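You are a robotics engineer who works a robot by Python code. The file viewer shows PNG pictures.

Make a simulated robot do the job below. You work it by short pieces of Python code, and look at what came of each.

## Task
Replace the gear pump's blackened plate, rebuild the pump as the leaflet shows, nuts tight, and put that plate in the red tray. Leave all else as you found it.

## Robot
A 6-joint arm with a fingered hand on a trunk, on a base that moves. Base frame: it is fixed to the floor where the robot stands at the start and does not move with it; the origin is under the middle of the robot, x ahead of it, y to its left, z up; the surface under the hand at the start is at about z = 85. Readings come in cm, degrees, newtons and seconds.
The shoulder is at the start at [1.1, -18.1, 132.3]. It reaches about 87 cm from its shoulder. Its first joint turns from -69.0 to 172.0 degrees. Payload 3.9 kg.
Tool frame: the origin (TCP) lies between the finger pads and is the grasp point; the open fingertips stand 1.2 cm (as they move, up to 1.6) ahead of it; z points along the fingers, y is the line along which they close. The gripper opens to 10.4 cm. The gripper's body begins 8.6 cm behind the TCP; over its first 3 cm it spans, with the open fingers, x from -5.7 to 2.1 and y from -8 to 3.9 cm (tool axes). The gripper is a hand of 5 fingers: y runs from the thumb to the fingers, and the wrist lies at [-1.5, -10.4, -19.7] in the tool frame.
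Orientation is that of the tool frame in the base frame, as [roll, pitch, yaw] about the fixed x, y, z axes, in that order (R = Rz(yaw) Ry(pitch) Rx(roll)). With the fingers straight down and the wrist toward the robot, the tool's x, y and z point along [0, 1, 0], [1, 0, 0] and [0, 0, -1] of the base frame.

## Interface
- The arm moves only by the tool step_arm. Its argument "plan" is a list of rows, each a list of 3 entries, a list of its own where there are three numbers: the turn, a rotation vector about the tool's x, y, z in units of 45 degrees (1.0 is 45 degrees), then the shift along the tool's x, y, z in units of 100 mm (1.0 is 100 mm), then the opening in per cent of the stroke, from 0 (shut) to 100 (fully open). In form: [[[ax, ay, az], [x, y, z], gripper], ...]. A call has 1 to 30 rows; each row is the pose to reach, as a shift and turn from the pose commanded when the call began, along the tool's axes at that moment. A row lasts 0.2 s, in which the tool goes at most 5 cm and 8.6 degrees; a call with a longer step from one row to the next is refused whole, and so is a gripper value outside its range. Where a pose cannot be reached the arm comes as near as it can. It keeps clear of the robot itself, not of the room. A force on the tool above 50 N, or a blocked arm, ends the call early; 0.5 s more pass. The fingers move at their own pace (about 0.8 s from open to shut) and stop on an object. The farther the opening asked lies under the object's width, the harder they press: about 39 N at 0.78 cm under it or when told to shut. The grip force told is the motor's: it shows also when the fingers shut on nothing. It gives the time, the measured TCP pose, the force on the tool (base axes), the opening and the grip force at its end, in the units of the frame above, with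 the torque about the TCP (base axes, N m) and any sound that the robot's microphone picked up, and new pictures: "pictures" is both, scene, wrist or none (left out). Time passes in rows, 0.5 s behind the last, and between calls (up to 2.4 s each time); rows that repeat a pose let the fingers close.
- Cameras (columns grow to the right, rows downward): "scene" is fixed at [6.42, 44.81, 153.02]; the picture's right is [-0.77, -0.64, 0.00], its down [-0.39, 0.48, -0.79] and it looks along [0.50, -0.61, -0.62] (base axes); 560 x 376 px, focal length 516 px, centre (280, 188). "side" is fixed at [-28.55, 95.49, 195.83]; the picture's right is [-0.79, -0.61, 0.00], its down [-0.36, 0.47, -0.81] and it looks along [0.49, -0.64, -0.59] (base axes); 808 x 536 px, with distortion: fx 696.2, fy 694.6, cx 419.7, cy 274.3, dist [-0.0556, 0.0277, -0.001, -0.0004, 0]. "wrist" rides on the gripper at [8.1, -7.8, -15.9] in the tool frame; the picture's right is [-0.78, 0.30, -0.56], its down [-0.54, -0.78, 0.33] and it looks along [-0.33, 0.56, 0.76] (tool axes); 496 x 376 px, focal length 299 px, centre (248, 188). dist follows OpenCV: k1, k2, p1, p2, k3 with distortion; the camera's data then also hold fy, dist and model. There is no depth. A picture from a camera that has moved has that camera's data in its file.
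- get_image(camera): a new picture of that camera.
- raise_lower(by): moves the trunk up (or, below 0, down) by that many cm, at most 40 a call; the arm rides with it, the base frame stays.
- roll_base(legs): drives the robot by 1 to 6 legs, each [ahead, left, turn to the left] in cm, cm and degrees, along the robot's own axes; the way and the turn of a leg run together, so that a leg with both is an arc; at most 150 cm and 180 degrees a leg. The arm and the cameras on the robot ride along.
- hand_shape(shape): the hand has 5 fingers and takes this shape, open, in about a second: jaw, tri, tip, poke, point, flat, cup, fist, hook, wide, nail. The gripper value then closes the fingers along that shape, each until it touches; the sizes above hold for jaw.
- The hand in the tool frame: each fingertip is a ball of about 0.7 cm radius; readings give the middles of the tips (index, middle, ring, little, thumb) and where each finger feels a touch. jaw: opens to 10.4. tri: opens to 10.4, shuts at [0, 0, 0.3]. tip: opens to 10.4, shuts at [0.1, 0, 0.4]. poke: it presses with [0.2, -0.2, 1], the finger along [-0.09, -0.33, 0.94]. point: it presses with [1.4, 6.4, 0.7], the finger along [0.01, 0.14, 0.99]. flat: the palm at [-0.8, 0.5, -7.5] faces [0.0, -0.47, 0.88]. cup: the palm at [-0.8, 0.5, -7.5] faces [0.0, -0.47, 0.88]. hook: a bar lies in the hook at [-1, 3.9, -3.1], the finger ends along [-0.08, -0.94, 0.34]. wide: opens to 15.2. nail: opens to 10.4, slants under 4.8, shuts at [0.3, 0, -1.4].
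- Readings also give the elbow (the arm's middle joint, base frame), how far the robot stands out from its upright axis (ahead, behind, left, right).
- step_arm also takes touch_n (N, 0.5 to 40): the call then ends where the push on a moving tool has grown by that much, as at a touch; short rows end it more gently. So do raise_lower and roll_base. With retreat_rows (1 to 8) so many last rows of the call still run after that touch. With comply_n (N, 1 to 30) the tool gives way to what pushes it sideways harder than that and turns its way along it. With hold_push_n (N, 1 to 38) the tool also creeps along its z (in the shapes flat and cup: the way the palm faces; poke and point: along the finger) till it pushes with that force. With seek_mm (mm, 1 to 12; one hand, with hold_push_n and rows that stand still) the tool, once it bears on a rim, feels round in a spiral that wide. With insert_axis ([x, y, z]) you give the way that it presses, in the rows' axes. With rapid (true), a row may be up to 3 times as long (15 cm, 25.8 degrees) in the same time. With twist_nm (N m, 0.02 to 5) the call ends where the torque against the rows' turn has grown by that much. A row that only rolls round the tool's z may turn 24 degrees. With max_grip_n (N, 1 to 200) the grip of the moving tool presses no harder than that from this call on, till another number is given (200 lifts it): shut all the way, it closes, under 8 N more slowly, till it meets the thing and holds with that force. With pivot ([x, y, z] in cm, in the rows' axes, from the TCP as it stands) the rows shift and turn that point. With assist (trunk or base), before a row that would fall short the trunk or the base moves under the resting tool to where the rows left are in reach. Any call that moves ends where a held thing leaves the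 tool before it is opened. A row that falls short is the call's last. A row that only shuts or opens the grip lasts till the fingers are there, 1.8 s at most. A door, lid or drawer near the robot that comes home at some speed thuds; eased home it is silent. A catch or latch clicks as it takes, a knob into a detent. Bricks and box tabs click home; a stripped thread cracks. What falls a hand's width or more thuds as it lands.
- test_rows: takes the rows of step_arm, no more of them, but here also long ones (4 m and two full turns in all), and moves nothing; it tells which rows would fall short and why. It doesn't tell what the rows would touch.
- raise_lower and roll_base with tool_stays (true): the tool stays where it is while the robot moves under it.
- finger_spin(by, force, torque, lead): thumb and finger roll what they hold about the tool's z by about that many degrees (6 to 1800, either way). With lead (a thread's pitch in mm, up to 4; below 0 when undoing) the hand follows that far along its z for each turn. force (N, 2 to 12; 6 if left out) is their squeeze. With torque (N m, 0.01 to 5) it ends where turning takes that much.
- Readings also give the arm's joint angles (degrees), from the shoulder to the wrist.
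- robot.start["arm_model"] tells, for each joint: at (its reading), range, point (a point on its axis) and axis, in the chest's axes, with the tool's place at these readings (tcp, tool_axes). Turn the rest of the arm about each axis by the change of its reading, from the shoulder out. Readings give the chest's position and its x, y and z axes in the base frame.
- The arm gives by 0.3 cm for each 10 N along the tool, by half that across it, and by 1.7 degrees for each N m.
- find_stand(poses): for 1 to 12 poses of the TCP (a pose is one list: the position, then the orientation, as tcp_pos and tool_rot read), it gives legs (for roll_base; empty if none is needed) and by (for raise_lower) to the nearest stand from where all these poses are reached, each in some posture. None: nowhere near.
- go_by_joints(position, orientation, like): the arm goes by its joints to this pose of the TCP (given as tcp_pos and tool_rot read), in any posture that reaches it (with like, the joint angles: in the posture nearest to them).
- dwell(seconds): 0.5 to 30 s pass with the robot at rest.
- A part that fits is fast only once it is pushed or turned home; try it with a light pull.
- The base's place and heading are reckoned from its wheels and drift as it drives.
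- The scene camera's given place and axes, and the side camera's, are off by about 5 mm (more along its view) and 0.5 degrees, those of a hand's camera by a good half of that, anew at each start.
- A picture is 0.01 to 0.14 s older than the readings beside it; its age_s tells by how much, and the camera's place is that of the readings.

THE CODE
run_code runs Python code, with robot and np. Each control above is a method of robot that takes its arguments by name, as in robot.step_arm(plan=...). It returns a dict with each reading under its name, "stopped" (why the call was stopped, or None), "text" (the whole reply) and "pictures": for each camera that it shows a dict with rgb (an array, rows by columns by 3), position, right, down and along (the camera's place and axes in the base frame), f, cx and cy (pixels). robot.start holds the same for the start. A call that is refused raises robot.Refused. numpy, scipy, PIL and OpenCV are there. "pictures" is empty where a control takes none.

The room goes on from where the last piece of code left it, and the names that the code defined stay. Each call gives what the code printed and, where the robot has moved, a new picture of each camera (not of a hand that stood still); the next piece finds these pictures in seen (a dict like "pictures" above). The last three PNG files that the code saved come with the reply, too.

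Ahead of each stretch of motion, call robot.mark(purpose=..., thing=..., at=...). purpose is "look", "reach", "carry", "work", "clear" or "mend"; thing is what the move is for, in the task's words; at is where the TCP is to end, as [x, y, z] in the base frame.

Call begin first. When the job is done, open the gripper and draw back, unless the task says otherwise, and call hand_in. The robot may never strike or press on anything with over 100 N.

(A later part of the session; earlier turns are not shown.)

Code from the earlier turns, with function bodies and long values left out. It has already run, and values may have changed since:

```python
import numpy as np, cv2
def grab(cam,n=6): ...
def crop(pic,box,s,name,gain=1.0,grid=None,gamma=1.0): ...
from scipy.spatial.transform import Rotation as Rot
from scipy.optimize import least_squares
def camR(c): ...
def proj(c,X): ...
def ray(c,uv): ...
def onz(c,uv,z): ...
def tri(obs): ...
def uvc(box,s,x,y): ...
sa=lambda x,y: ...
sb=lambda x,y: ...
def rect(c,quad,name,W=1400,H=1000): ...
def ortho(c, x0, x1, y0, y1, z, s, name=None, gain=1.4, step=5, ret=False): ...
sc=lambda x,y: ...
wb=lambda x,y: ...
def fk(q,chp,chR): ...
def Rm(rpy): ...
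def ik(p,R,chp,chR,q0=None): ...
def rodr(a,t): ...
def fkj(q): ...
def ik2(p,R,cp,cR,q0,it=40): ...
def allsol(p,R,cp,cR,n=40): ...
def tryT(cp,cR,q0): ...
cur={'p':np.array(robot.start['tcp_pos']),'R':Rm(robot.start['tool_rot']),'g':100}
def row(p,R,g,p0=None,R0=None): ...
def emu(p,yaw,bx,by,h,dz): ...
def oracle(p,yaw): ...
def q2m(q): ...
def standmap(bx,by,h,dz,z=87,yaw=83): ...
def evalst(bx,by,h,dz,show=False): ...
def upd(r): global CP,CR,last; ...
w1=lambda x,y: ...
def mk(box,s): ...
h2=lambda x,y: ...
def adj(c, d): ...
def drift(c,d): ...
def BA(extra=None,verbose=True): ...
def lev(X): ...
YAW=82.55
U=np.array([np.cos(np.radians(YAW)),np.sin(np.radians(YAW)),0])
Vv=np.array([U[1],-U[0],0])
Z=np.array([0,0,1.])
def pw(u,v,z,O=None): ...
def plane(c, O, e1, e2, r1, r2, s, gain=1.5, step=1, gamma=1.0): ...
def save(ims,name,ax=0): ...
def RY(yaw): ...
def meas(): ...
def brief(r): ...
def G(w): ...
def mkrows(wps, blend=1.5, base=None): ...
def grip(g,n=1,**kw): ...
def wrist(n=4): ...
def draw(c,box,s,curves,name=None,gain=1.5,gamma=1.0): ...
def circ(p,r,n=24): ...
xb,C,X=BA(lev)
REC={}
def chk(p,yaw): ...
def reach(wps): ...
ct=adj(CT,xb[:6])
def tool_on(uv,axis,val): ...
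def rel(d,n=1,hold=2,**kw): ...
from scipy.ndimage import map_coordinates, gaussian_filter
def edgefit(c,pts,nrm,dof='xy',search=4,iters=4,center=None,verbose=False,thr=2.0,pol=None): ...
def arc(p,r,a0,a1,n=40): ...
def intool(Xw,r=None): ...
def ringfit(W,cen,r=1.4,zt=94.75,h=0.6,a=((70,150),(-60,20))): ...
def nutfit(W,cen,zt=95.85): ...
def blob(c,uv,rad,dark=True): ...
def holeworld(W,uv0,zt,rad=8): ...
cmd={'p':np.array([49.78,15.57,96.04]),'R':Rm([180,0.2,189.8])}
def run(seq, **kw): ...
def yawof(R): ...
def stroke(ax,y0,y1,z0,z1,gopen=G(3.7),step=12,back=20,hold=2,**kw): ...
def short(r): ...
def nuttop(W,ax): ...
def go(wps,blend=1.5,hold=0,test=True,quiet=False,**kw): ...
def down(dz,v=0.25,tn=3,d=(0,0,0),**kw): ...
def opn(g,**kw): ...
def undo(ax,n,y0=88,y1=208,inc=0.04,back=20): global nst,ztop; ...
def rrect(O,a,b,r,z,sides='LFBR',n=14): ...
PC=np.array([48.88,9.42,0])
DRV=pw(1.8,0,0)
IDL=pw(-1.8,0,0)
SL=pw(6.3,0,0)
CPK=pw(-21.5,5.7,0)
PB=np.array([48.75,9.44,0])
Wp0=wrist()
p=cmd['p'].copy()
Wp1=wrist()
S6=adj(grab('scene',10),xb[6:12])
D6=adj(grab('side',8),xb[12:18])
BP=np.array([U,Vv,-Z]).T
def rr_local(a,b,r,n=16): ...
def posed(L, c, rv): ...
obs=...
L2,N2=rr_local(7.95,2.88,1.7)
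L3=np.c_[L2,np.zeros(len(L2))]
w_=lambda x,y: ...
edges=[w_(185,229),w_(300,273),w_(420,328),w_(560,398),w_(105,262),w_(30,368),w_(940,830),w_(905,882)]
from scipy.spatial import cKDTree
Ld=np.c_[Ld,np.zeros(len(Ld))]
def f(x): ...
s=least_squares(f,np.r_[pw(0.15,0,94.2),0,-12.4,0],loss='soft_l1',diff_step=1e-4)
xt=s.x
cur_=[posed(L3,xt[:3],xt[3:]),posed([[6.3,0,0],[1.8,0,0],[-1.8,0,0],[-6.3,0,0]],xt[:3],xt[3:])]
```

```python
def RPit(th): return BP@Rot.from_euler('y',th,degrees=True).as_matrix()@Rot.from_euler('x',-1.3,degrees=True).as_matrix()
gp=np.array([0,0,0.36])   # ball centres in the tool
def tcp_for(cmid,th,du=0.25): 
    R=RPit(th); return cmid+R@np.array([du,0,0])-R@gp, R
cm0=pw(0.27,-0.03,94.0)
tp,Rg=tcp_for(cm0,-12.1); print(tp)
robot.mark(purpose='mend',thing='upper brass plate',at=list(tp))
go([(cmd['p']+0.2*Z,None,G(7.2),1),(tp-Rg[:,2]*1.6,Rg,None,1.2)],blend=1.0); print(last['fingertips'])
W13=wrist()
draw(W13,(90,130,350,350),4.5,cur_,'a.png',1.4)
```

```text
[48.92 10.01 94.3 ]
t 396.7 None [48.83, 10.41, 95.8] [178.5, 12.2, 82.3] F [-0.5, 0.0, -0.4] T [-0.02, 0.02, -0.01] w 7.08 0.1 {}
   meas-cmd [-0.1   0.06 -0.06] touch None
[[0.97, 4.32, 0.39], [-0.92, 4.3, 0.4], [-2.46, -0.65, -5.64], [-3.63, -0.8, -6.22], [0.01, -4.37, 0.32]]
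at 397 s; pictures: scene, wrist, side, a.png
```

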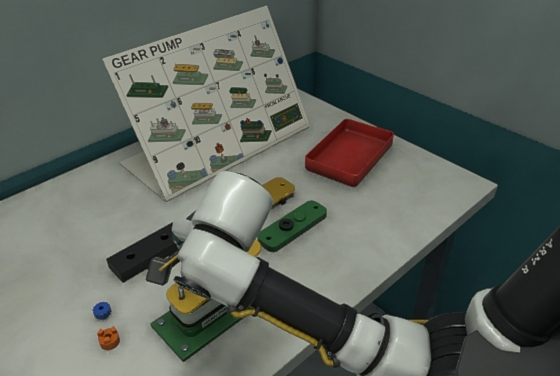

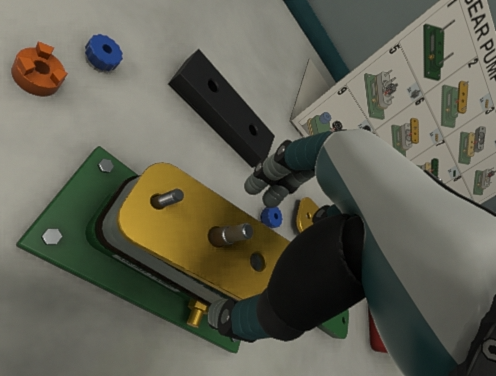

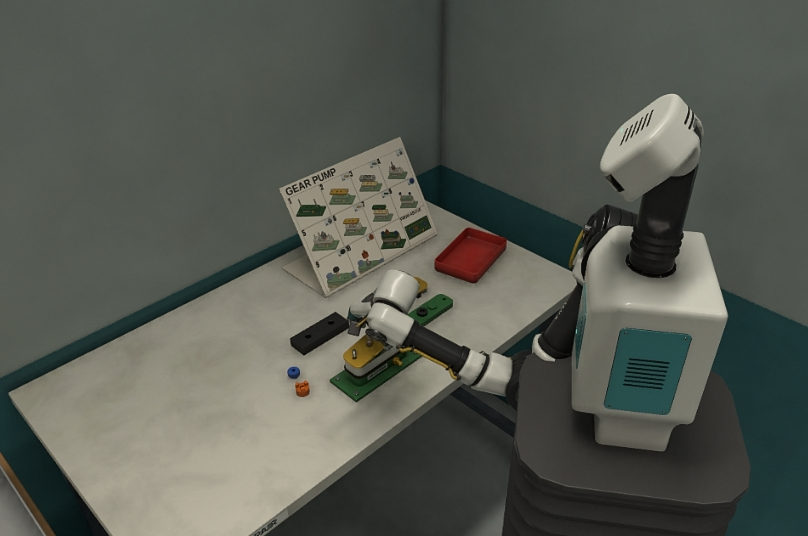

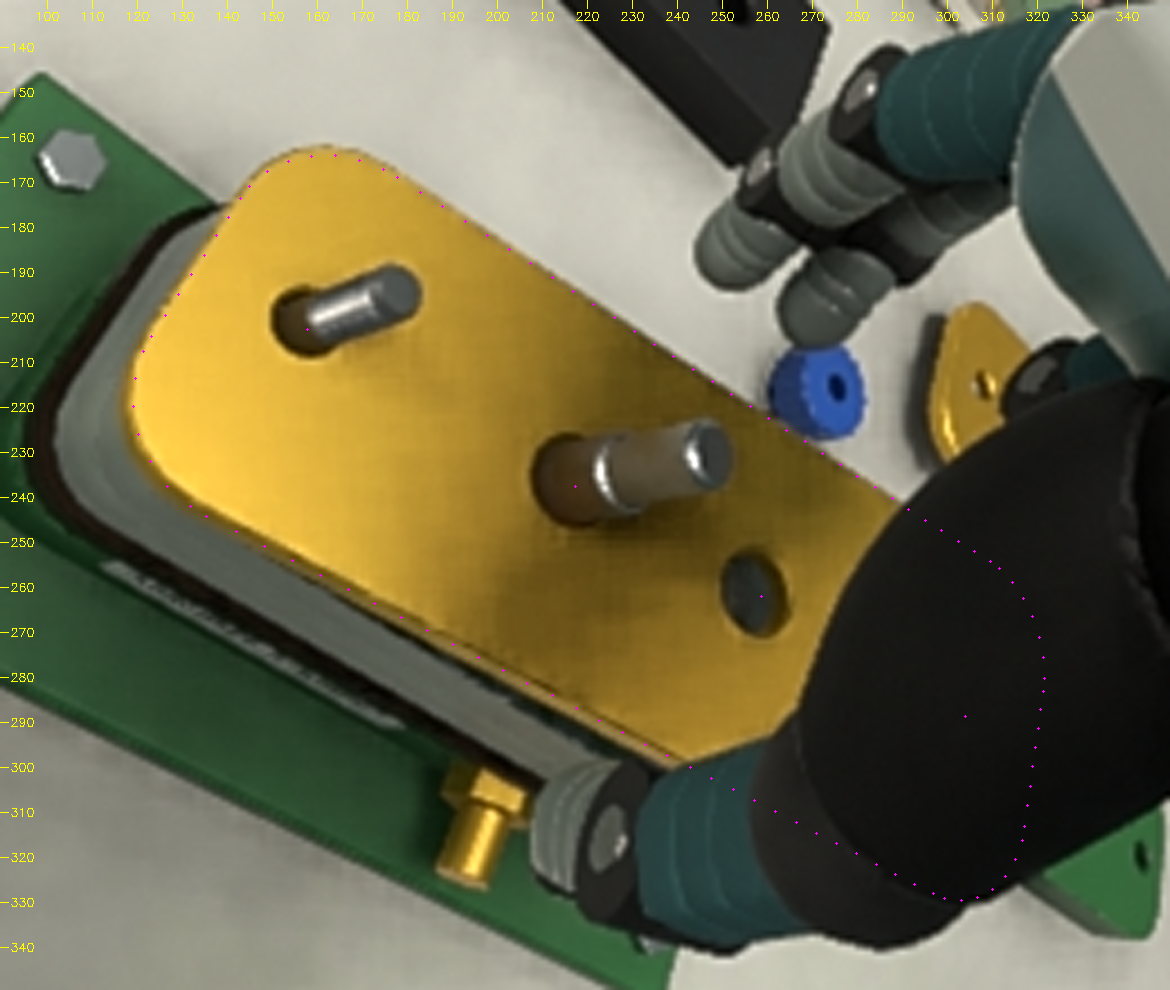

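```python
def toolcam(W):
    c=dict(ct); c['rgb']=W['rgb']; c['f32']=W['f32']; return c
def fit6(c,Lp,Ln,x0,prior,search=3,iters=4,extra=None,thr=2.5,show=None,box=(90,130,350,350),s=4.5,gain=1.4):
    """Lp,Ln local edge points / outward normals (x,y,z); pose x=(tx,ty,tz,rx,ry,rz deg) in the camera's frame of reference"""
    img=np.log(np.asarray(c['f32'],float)+8)*40; img=np.stack([gaussian_filter(img[...,k],0.5) for k in range(3)],-1)
    x=np.array(x0,float); x0=x.copy(); prior=np.array(prior,float)
    def T(x,L): return x[:3]+L@Rot.from_rotvec(np.radians(x[3:6])).as_matrix().T
    Lt=np.cross(Ln,[0,0,1.])
    for it in range(iters):
        uv=proj(c,T(x,Lp)); t2=proj(c,T(x,Lp+0.01*Lt))-uv; n2=np.stack([t2[:,1],-t2[:,0]],1); n2/=np.linalg.norm(n2,axis=1)[:,None]
        sr=search if it<2 else 1.5; ss=np.arange(-sr-.5,sr+.51,0.125); xy=uv[:,None,:]+ss[None,:,None]*n2[:,None,:]
        pr=np.stack([map_coordinates(img[...,k],[xy[...,1],xy[...,0]],order=3,mode='nearest') for k in range(3)],-1)
        g=np.linalg.norm(pr[:,8:]-pr[:,:-8],axis=2); k=g.argmax(1); w=(g.max(1)>thr)&(k>0)&(k<g.shape[1]-1); tg=uv+ss[4:-4][k][:,None]*n2
        def f(y): return np.r_[(((proj(c,T(y,Lp))-tg)*n2).sum(1))[w]/0.4,(y-x0)/prior]
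        sol=least_squares(f,x,loss='cauchy'); x=sol.x
    sd=np.sqrt(np.diag(np.linalg.inv(sol.jac.T@sol.jac)))
    print('fit6',x,'sd',sd,'n',w.sum(),'/',len(w),'res',round(float(np.median(np.abs(sol.fun[:-6]))*0.4),2))
    if show: draw(c,box,s,[T(x,Lp)[w]],show,gain)
    return x
def lcirc(u,r,a0=0,a1=360,n=24,z=0,v=0):
    t=np.radians(np.linspace(a0,a1,n,endpoint=(a1-a0<360))); N_=np.stack([np.cos(t),np.sin(t),0*t],1); return np.array([u,v,z])+r*N_,N_
def cat(*a): return np.concatenate([x[0] for x in a]),np.concatenate([x[1] for x in a])
def loutline(a,b,r,z,sel):
    L,N_=rr_local(a,b,r); m=sel(L[:,0],L[:,1],N_[:,0],N_[:,1]); return np.c_[L[m],np.full(m.sum(),z)],np.c_[N_[m],np.zeros(m.sum())]
def plate_model(occl=True,a=7.97,b=2.9):
    back=loutline(a,b,1.7,0.05,lambda x,y,nx,ny:(ny>0.55)&(x>2.2))
    front=loutline(a,b,1.7,0.5,lambda x,y,nx,ny:(ny<-0.9)&(x>1.2))
    left=loutline(a,b,1.7,0.2,lambda x,y,nx,ny:(nx>0.8))
    if occl: hs=[lcirc(6.3,0.49,-110,40,14),lcirc(1.8,0.69,-100,70,16)]
    else: hs=[lcirc(6.3,0.49,-110,70,16),lcirc(1.8,0.69,-100,80,16),lcirc(-1.8,0.69,-100,80,16)]
    return cat(back,front,left,*hs)
PM=plate_model()
xa=fit6(toolcam(Wp0),*PM,[0.1,0,0,1.3,0,0],[.5,.5,.5,.3,.5,.5],show='a.png')
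xb_=fit6(toolcam(W13),*cat(PM,lcirc(-1.8,0.69,-100,80,16)),[-0.2,0,1.6,1.3,0,0],[.5,.5,.5,.3,.7,.5],show='b.png')
```

```text
fit6 [ 0.14 -0.15 -0.02  1.47  0.07 -0.01] sd [0.01 0.03 0.04 0.31 0.42 0.25] n 66 / 74 res 0.14
fit6 [-0.27 -0.    1.69  1.35  1.06 -0.33] sd [0.01 0.02 0.03 0.26 0.43 0.24] n 85 / 90 res 0.13
at 397 s; pictures: a.png, b.png
```

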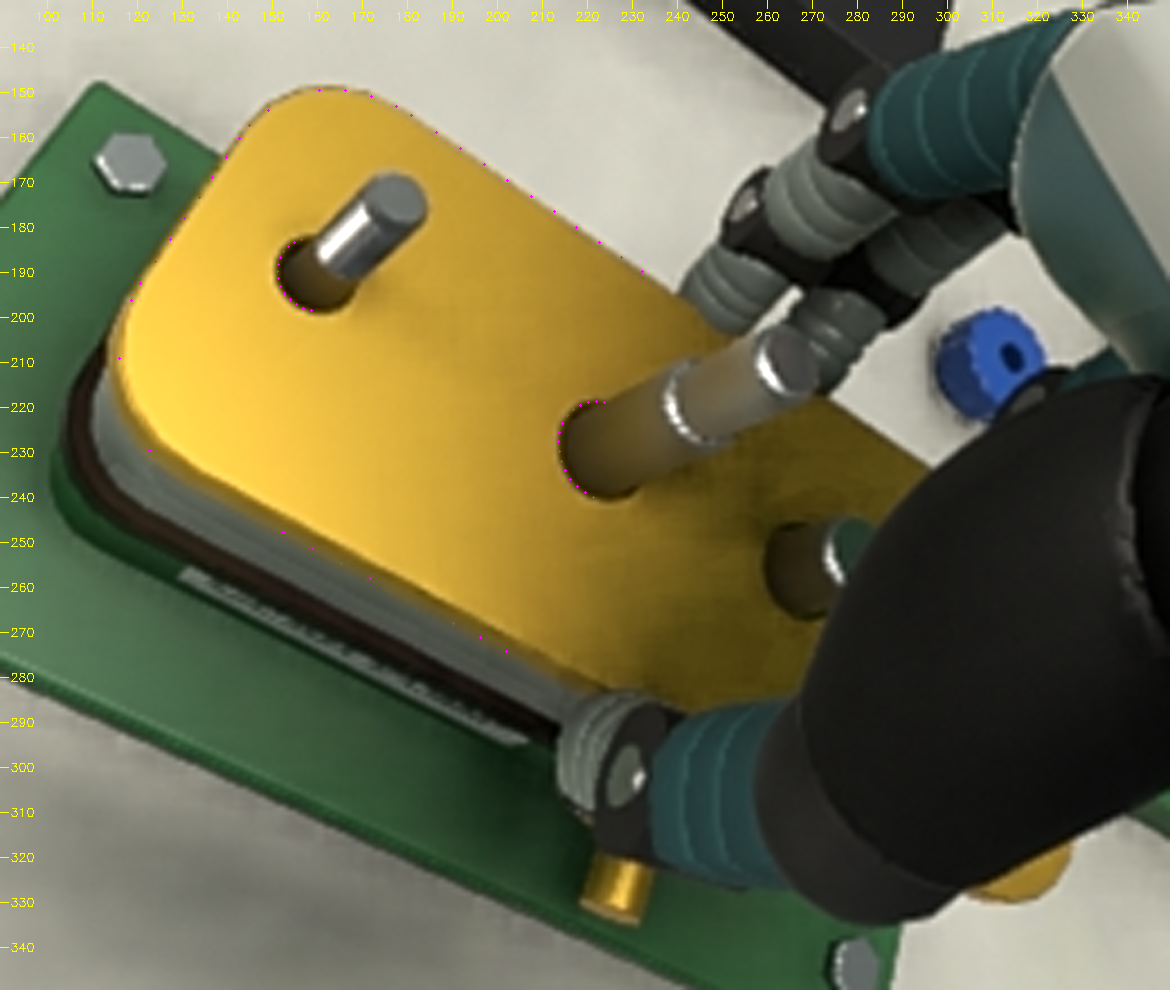

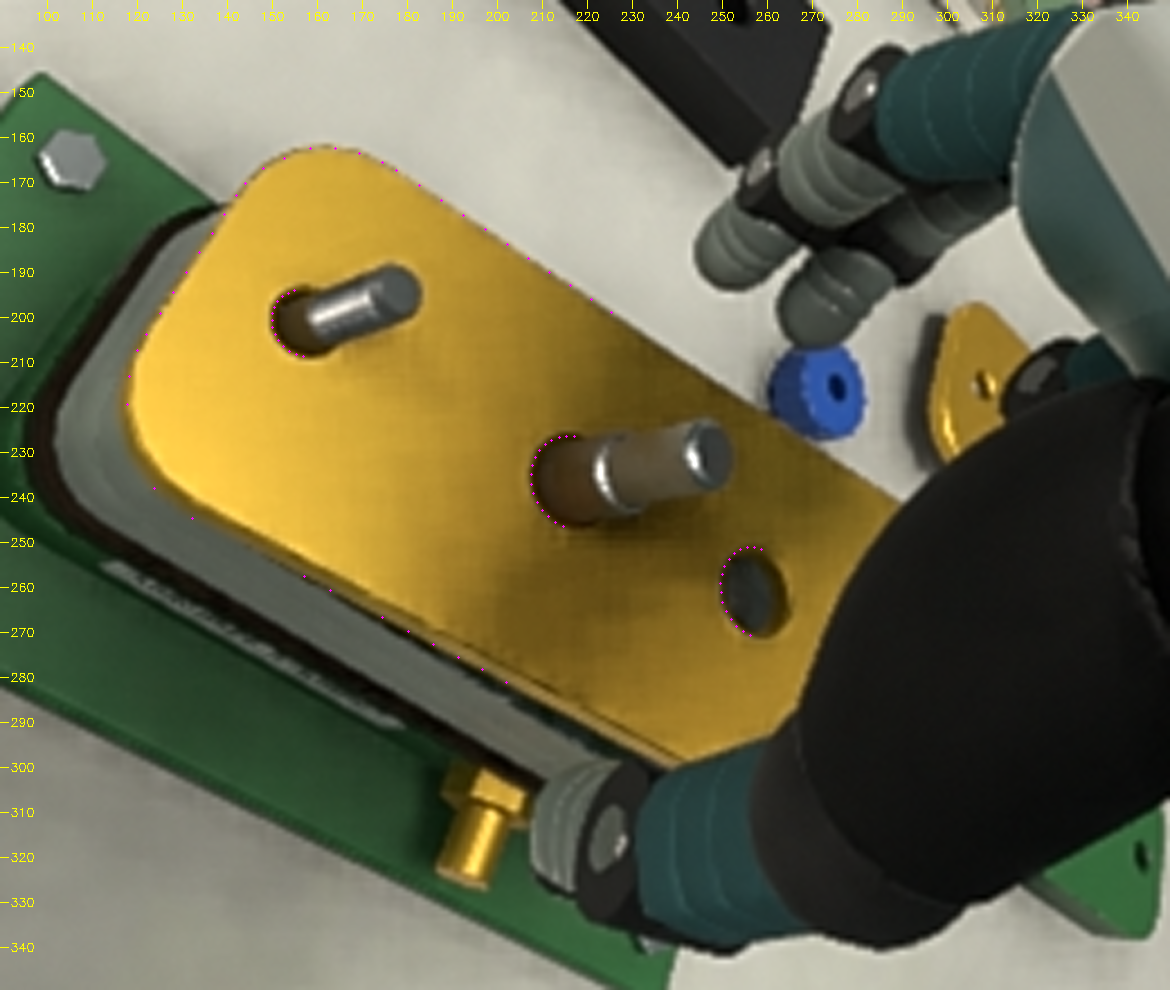

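```python
go([(cmd['p']+Rg[:,2]*1.68,Rg,G(6.6),0.7)],blend=0.5,touch_n=5)
r=run([(cmd['p'],cmd['R'],0)]*4,max_grip_n=32); short(r); print(r.get('touch'),r['fingertips'])
W14=wrist(); xh=fit6(toolcam(W14),*PM,[-0.27,0,0,1.3,1,0],[.5,.5,.5,.3,.7,.5],show='a.png')
```

```text
t 397.8 None [48.96, 9.92, 94.21] [178.5, 12.2, 82.3] F [0.1, 0.7, -0.1] T [0.02, -0.02, 0.0] w 6.58 0.1 {}
   meas-cmd [ 0.04 -0.07 -0.01] touch None
t 399.8 None [48.97, 9.93, 94.19] [178.5, 12.0, 82.5] F [0.34, 0.17, 0.37] T [0.03, 0.0, 0.04] w 4.48 31.9 {}
[[0.93, 3.07, 0.38], [-0.96, 3.01, 0.4], None, None, [0.01, -2.8, 0.34]] [[0.93, 3.34, 0.35], [-0.94, 3.4, 0.4], [-2.51, -0.57, -6.41], [-3.6, -0.66, -6.97], [-0.03, -3.32, 0.26]]
fit6 [-0.25 -0.04  0.07  1.49  1.1  -0.39] sd [0.01 0.02 0.04 0.33 0.52 0.31] n 71 / 74 res 0.15
at 400 s; pictures: scene, wrist, side, a.png
```

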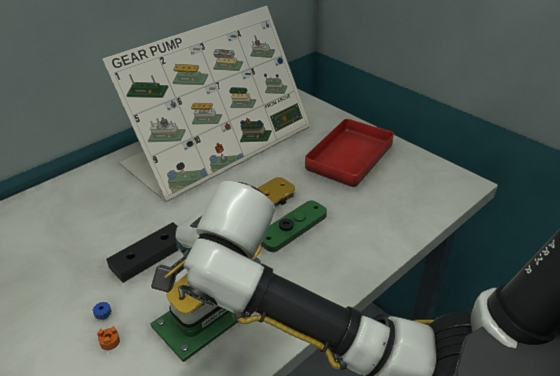

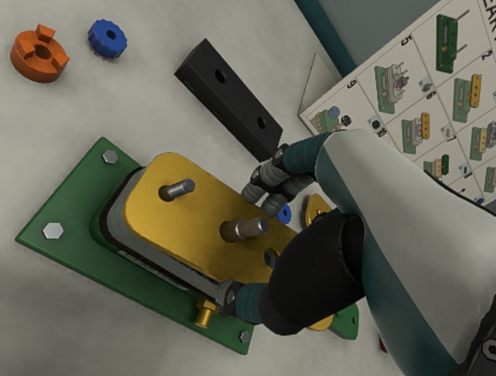

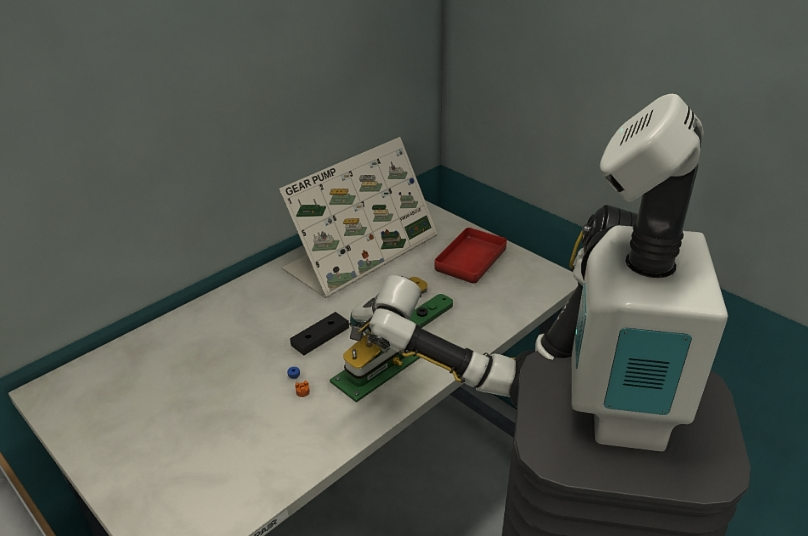

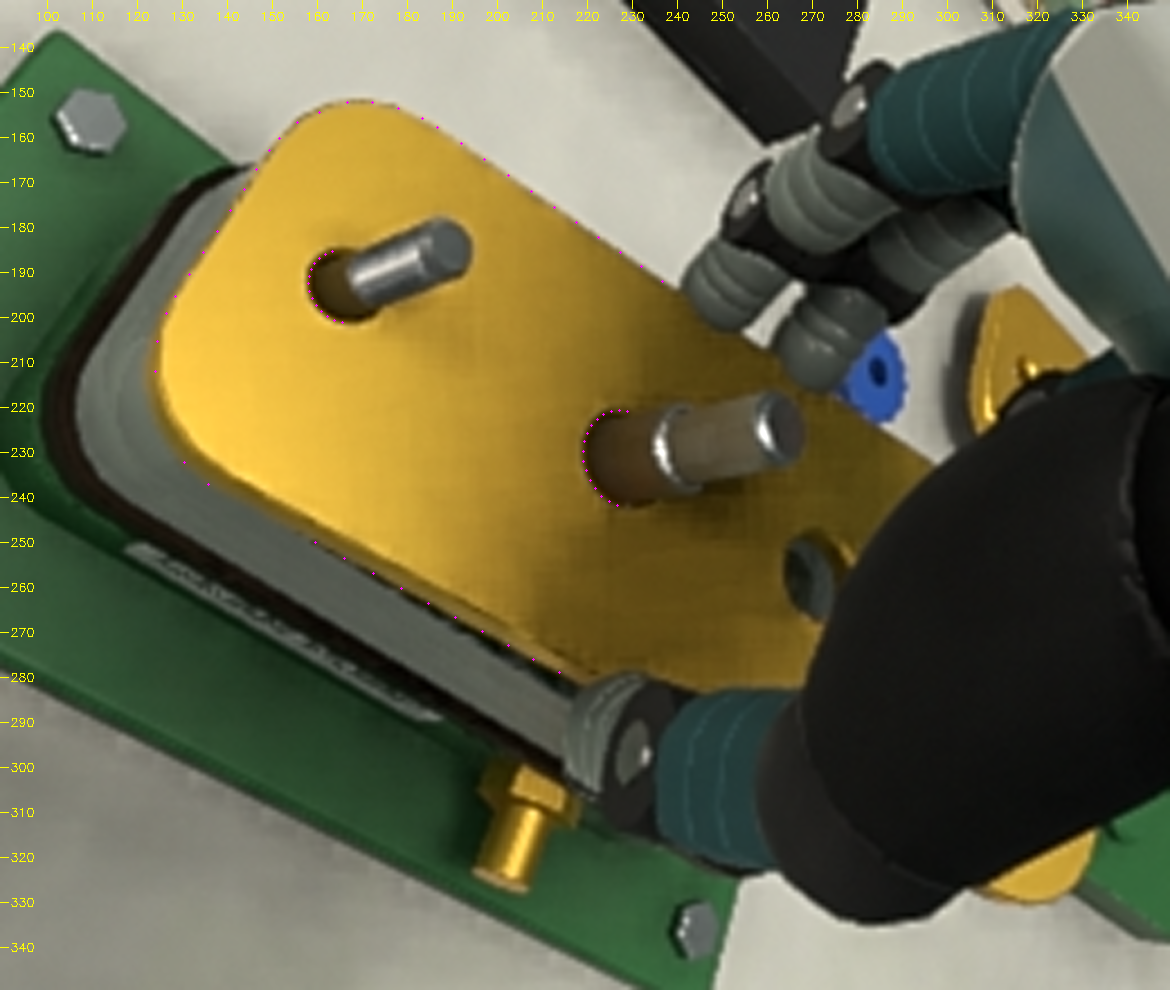

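```python
p0=cmd['p'].copy(); R0=cmd['R']; hl=np.array([6.05,-0.08,0.23]); hr=np.array([-6.55,0,0.47])
HL0=p0+R0@hl; HR0=p0+R0@hr; print((HL0-PC)@U,(HL0-PC)@Vv,HL0[2],(HR0-PC)@U,HR0[2])
seq=[]
for k in np.linspace(0,1,13)[1:]:
    R=RPit(-12.1+11.5*k); p=HL0-R@hl-0.05*k*U; p[2]=HR0[2]+0.15+0.25*k-(R@hr)[2]; seq.append((p,R,0))
r=run(seq+[seq[-1]]*2,touch_n=12); short(r); print(r.get('touch'))
W15=wrist(); xh=fit6(toolcam(W15),*PM,xh,[.5,.5,.5,.5,2,.5],search=4,show='a.png')
```

```text
6.440132167130446 -0.11111377542444928 92.72650496837304 -5.9298516672968065 95.13486594904496
t 402.8 None [48.97, 9.73, 95.99] [178.8, 1.0, 82.5] F [0.1, 0.5, -4.44] T [0.01, 0.0, 0.01] w 4.49 32.0 {}
[[0.86, 3.0, 0.36], [-0.94, 3.02, 0.38], None, None, [0.0, -2.85, 0.32]]
fit6 [-0.23 -0.06  0.09  1.43  1.82 -0.41] sd [0.01 0.02 0.04 0.31 0.53 0.3 ] n 73 / 74 res 0.13
at 403 s; pictures: scene, wrist, side, a.png
```

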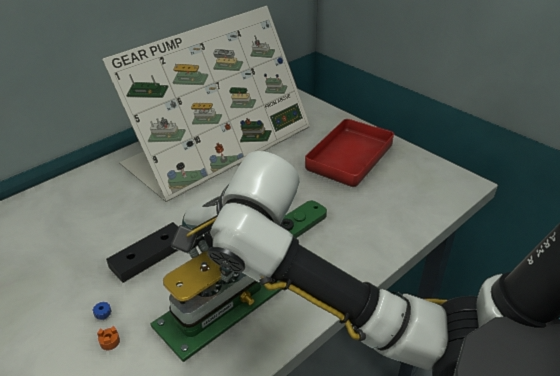

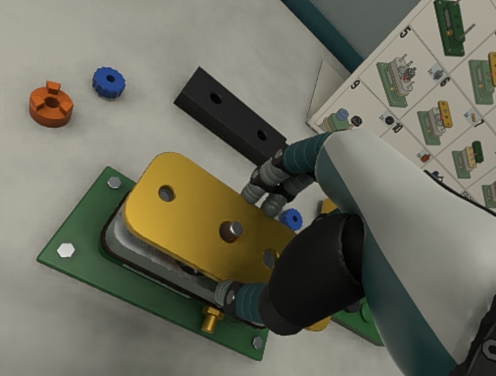

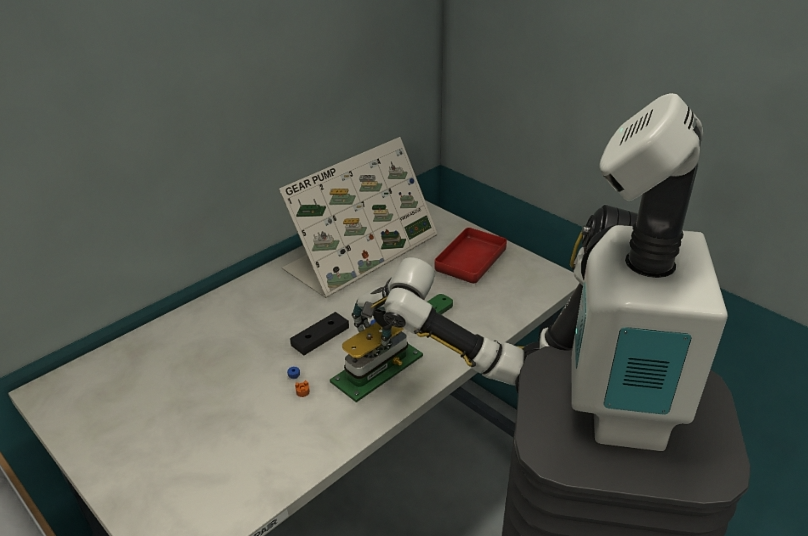

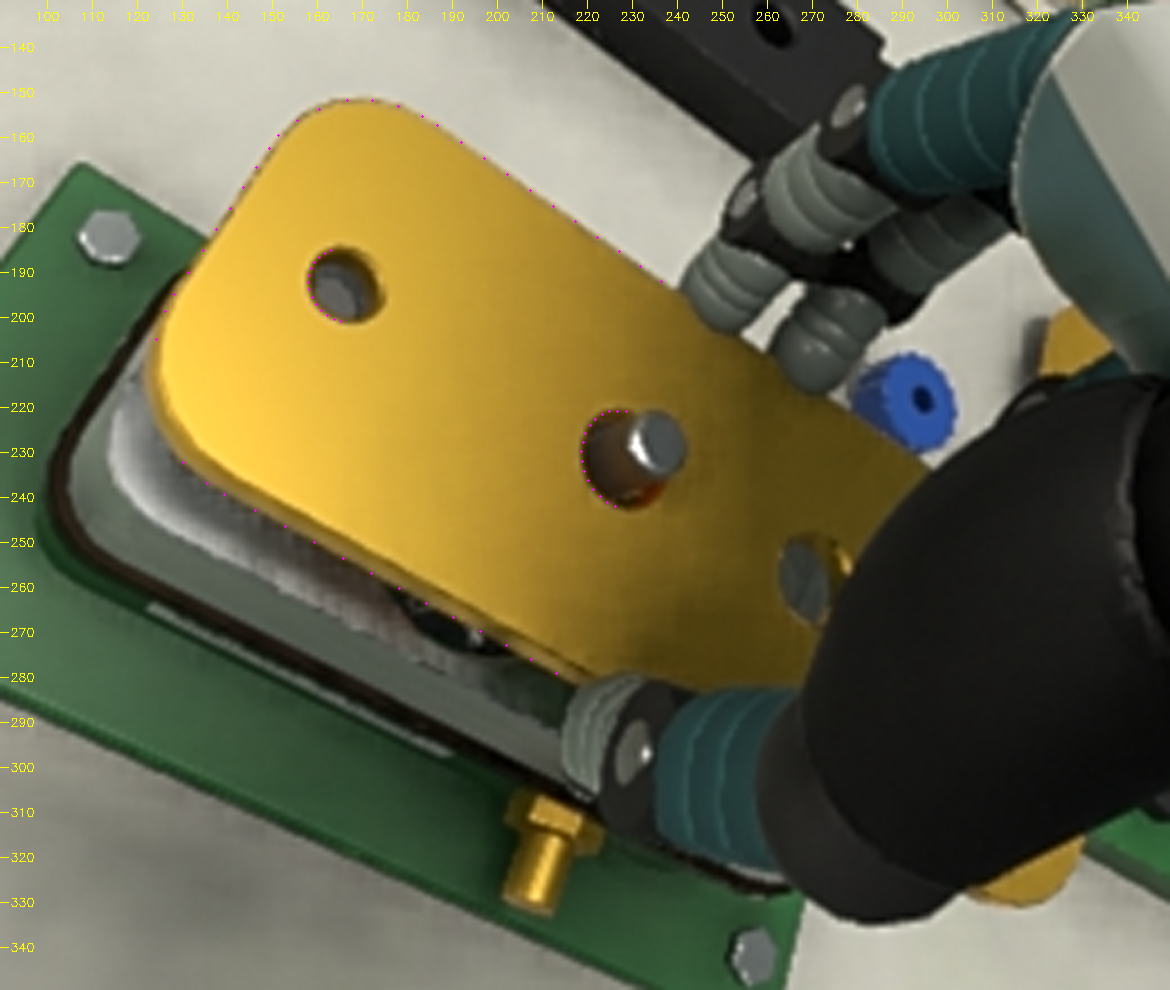

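```python
UPK=CPK-0.2*U; R=cmd['R']
robot.mark(purpose='carry',thing='upper brass plate',at=list(UPK+87.8*Z))
p=cmd['p'].copy()
go([(p+2.2*Z,R,None,0.55),(pw(-10,7.0,97.9),R,None,2.5),(UPK+91.5*Z,R,None,2.5),(UPK+88.8*Z,R,None,1.5)],blend=2)
W16=wrist(); xh=fit6(toolcam(W16),*plate_model(False),xh,[.5,.5,.5,.5,2,.5],search=4,show='a.png')
```

```text
t 407.1 None [51.57, -12.92, 88.84] [178.6, 0.5, 82.5] F [0.2, -0.4, -4.0] T [0.04, -0.01, 0.03] w 4.44 31.6 {}
   meas-cmd [-0.15 -0.08  0.04] touch [[0.8, 2.91, 0.42], [-0.88, 2.98, 0.42], None, None, [-0.05, -2.77, 0.25]]
fit6 [-0.25 -0.15 -0.05  2.86  3.18 -0.66] sd [0.01 0.02 0.03 0.54 0.38 0.23] n 87 / 92 res 0.23
at 407 s; pictures: scene, wrist, side, a.png
```

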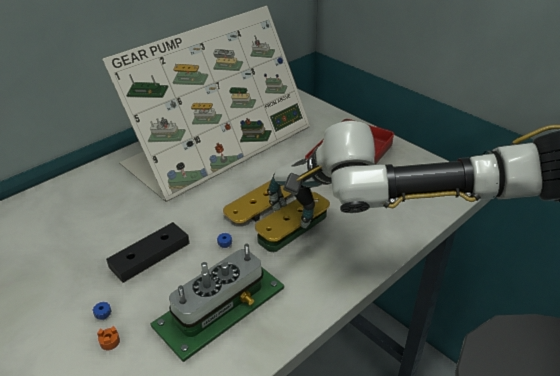

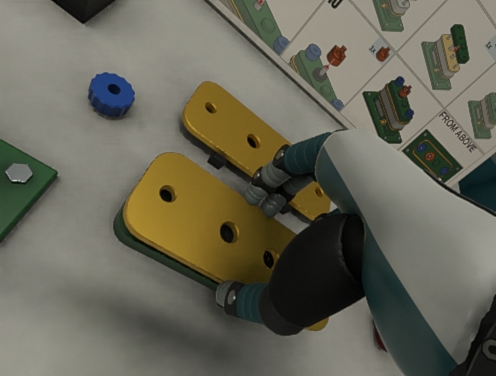

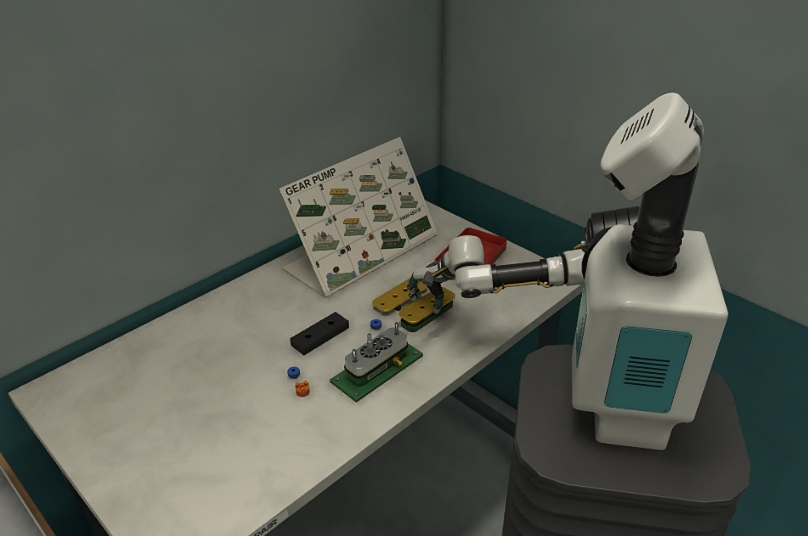

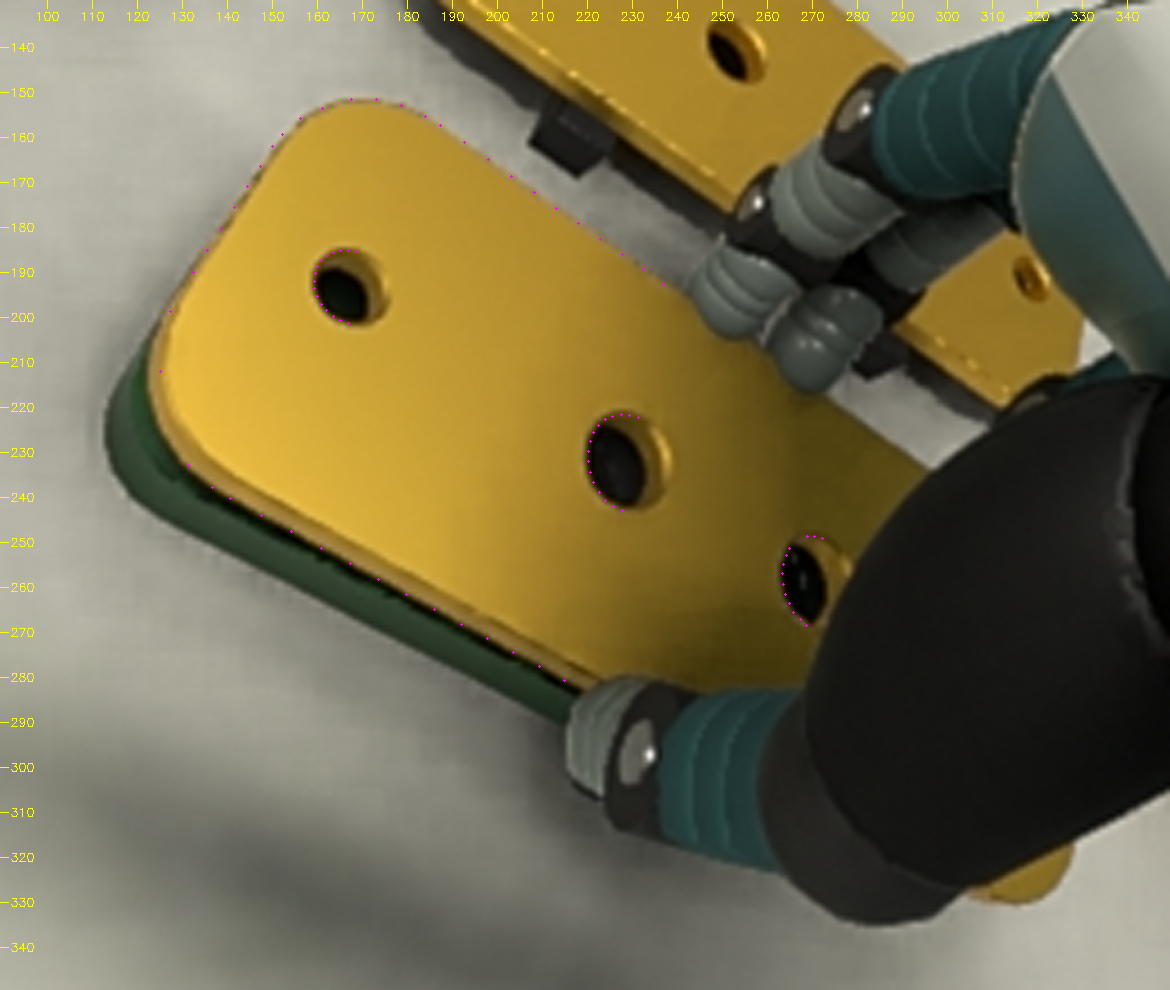

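```python
r=down(1.6,0.2,4,d=0.1*Vv)
REC['up_park']=dict(p=cmd['p'].copy(),R=cmd['R'],meas=last['tcp_pos'])
robot.mark(purpose='clear',thing='upper brass plate',at=list(UPK+92*Z))
opn(G(7.0)); W17=wrist(); xh=fit6(toolcam(W17),*plate_model(False),[-0.25,-0.1,0,1.3,1,0],[.5,.5,.5,1,2,.5],search=4,show='a.png')
REC['up_park']['W']=W17; REC['up_park']['x']=xh
S7=adj(grab('scene',10),xb[6:12])
save([plane(S7,pw(0,0,91.9,PB),U,Vv,(9,-9),(3.5,-3.5),60,1.6),plane(S7,pw(0,0,0,PB),U,Z,(9,-9),(98,90),60,1.6)],'b.png')
```

```text
t 408.7 stopped in row 6: the force on the tool changed by as much as was asked; the commanded pose now lies on the row's line, as far along as the tool got [51.65, -12.99, 88.36] [178.7, 0.5, 82.5] F [-0.8, 0.2, -3.8] T [0.03, 0.0, 0.01] w 4.44 32.5 {}
   touch [[0.76, 3.03, 0.48], [-0.87, 2.97, 0.41], None, None, [-0.1, -2.82, 0.28]]
t 410.2 None [51.69, -12.95, 88.31] [178.6, 0.6, 82.5] F [0.19, -0.19, -0.36] T [-0.02, 0.03, -0.01] w 6.99 0.1 {}
fit6 [-0.3  -0.16 -0.02  3.63  6.24 -0.89] sd [0.02 0.02 0.03 0.48 0.37 0.25] n 90 / 92 res 0.24
at 410 s; pictures: scene, wrist, side, a.png, b.png
```

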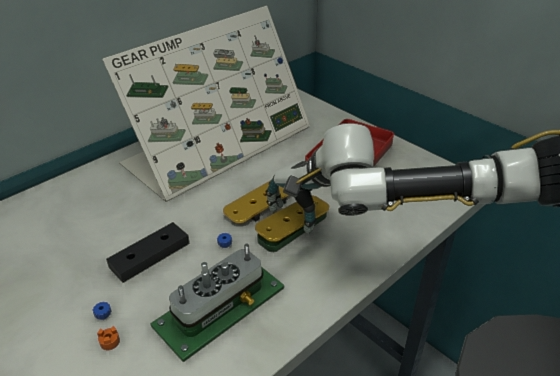

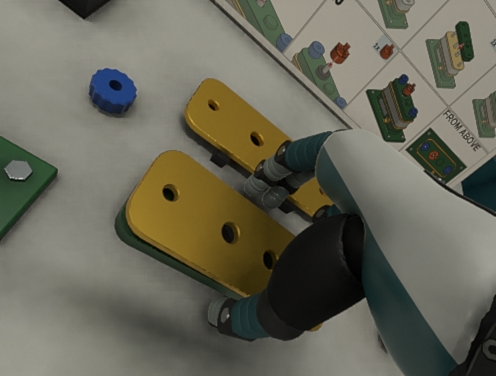

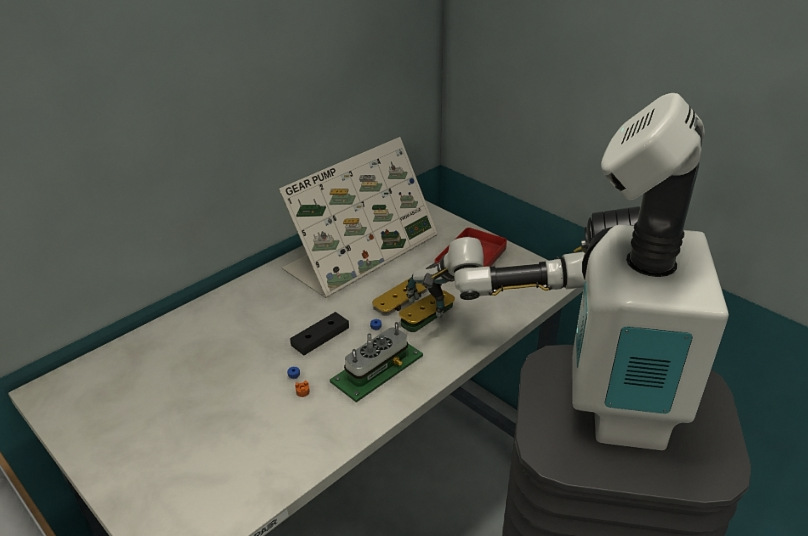

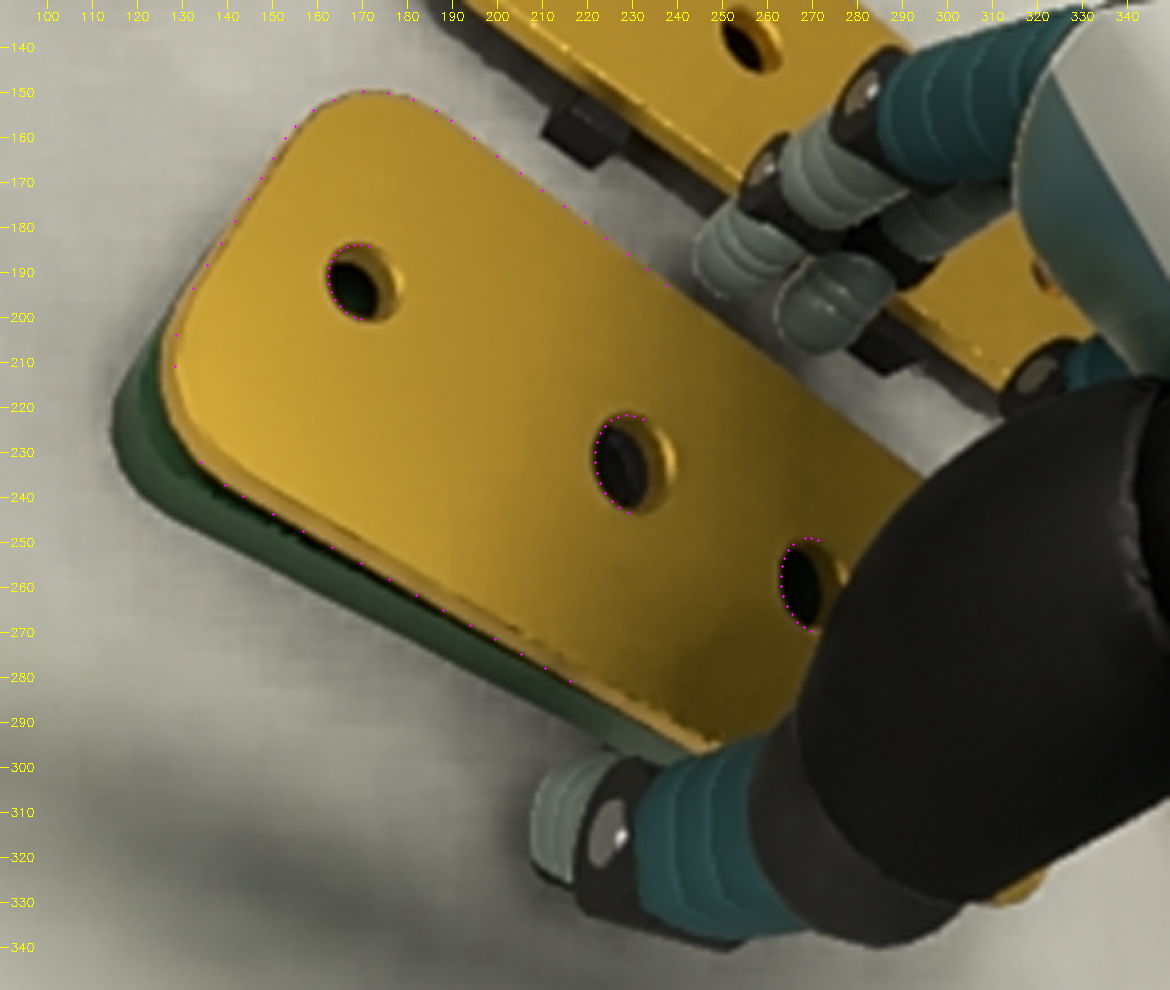

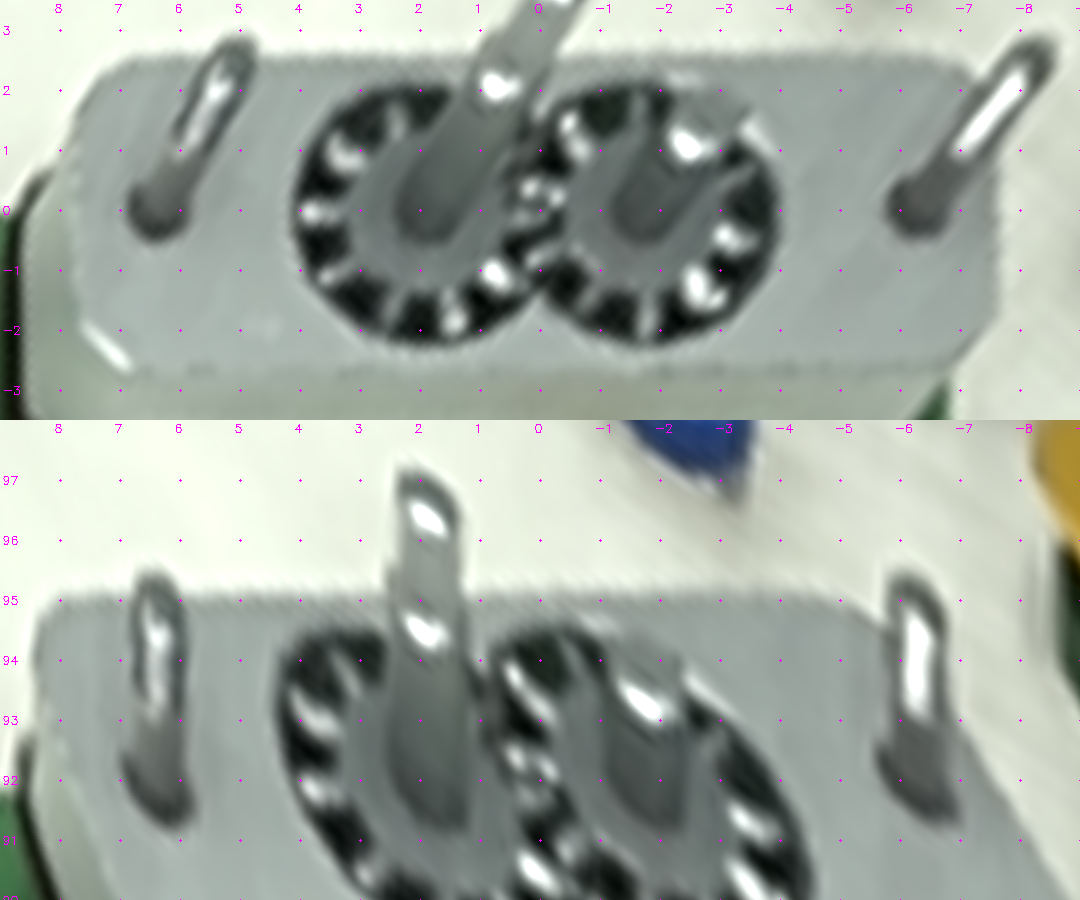

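```python
robot.mark(purpose='reach',thing='idler gear',at=list(IDL+93.45*Z))
p=cmd['p']
go([(p+3.5*Z,None,None,2.5),(pw(-11,5,97.5),YAW,None,3.5),(IDL+98.3*Z,YAW,None,3.5)],blend=1.5)
r=robot.hand_shape(shape='tip'); upd(r); cur['g']=100
go([(IDL+97.5*Z,YAW,G(3.2),1.0),(IDL+95.6*Z,YAW,None,1.0)],blend=0.7); print(last['fingertips'])
W18=wrist(6)
draw(W18,(120,150,330,330),5.5,[circ(IDL+93.85*Z,.55,16),circ(DRV+96.64*Z,.45,16),circ(SL+95.05*Z,.37,12),circ(DRV+91.9*Z,2.2,40),circ(IDL+91.9*Z,2.2,40)],'a.png',1.8,0.9)
```

```text
t 412.7 None [48.66, 7.59, 98.13] [179.9, 0.4, 82.5] F [0.0, -0.2, -0.6] T [-0.01, 0.03, -0.01] w 6.99 0.1 {}
   meas-cmd [ 0.01 -0.05 -0.17] touch None
t 416.0 None [48.56, 7.57, 95.62] [179.8, 0.3, 82.5] F [-0.5, -0.1, 0.4] T [-0.02, 0.01, -0.03] w 3.16 0.1 {}
   meas-cmd [-0.09 -0.07  0.02] touch None
[[0.0, 2.37, 0.42], [-0.94, -0.4, -4.7], [-2.52, -0.72, -5.52], [-3.58, -0.86, -6.2], [0.04, -2.37, 0.33]]
at 416 s; pictures: scene, wrist, side, a.png
```

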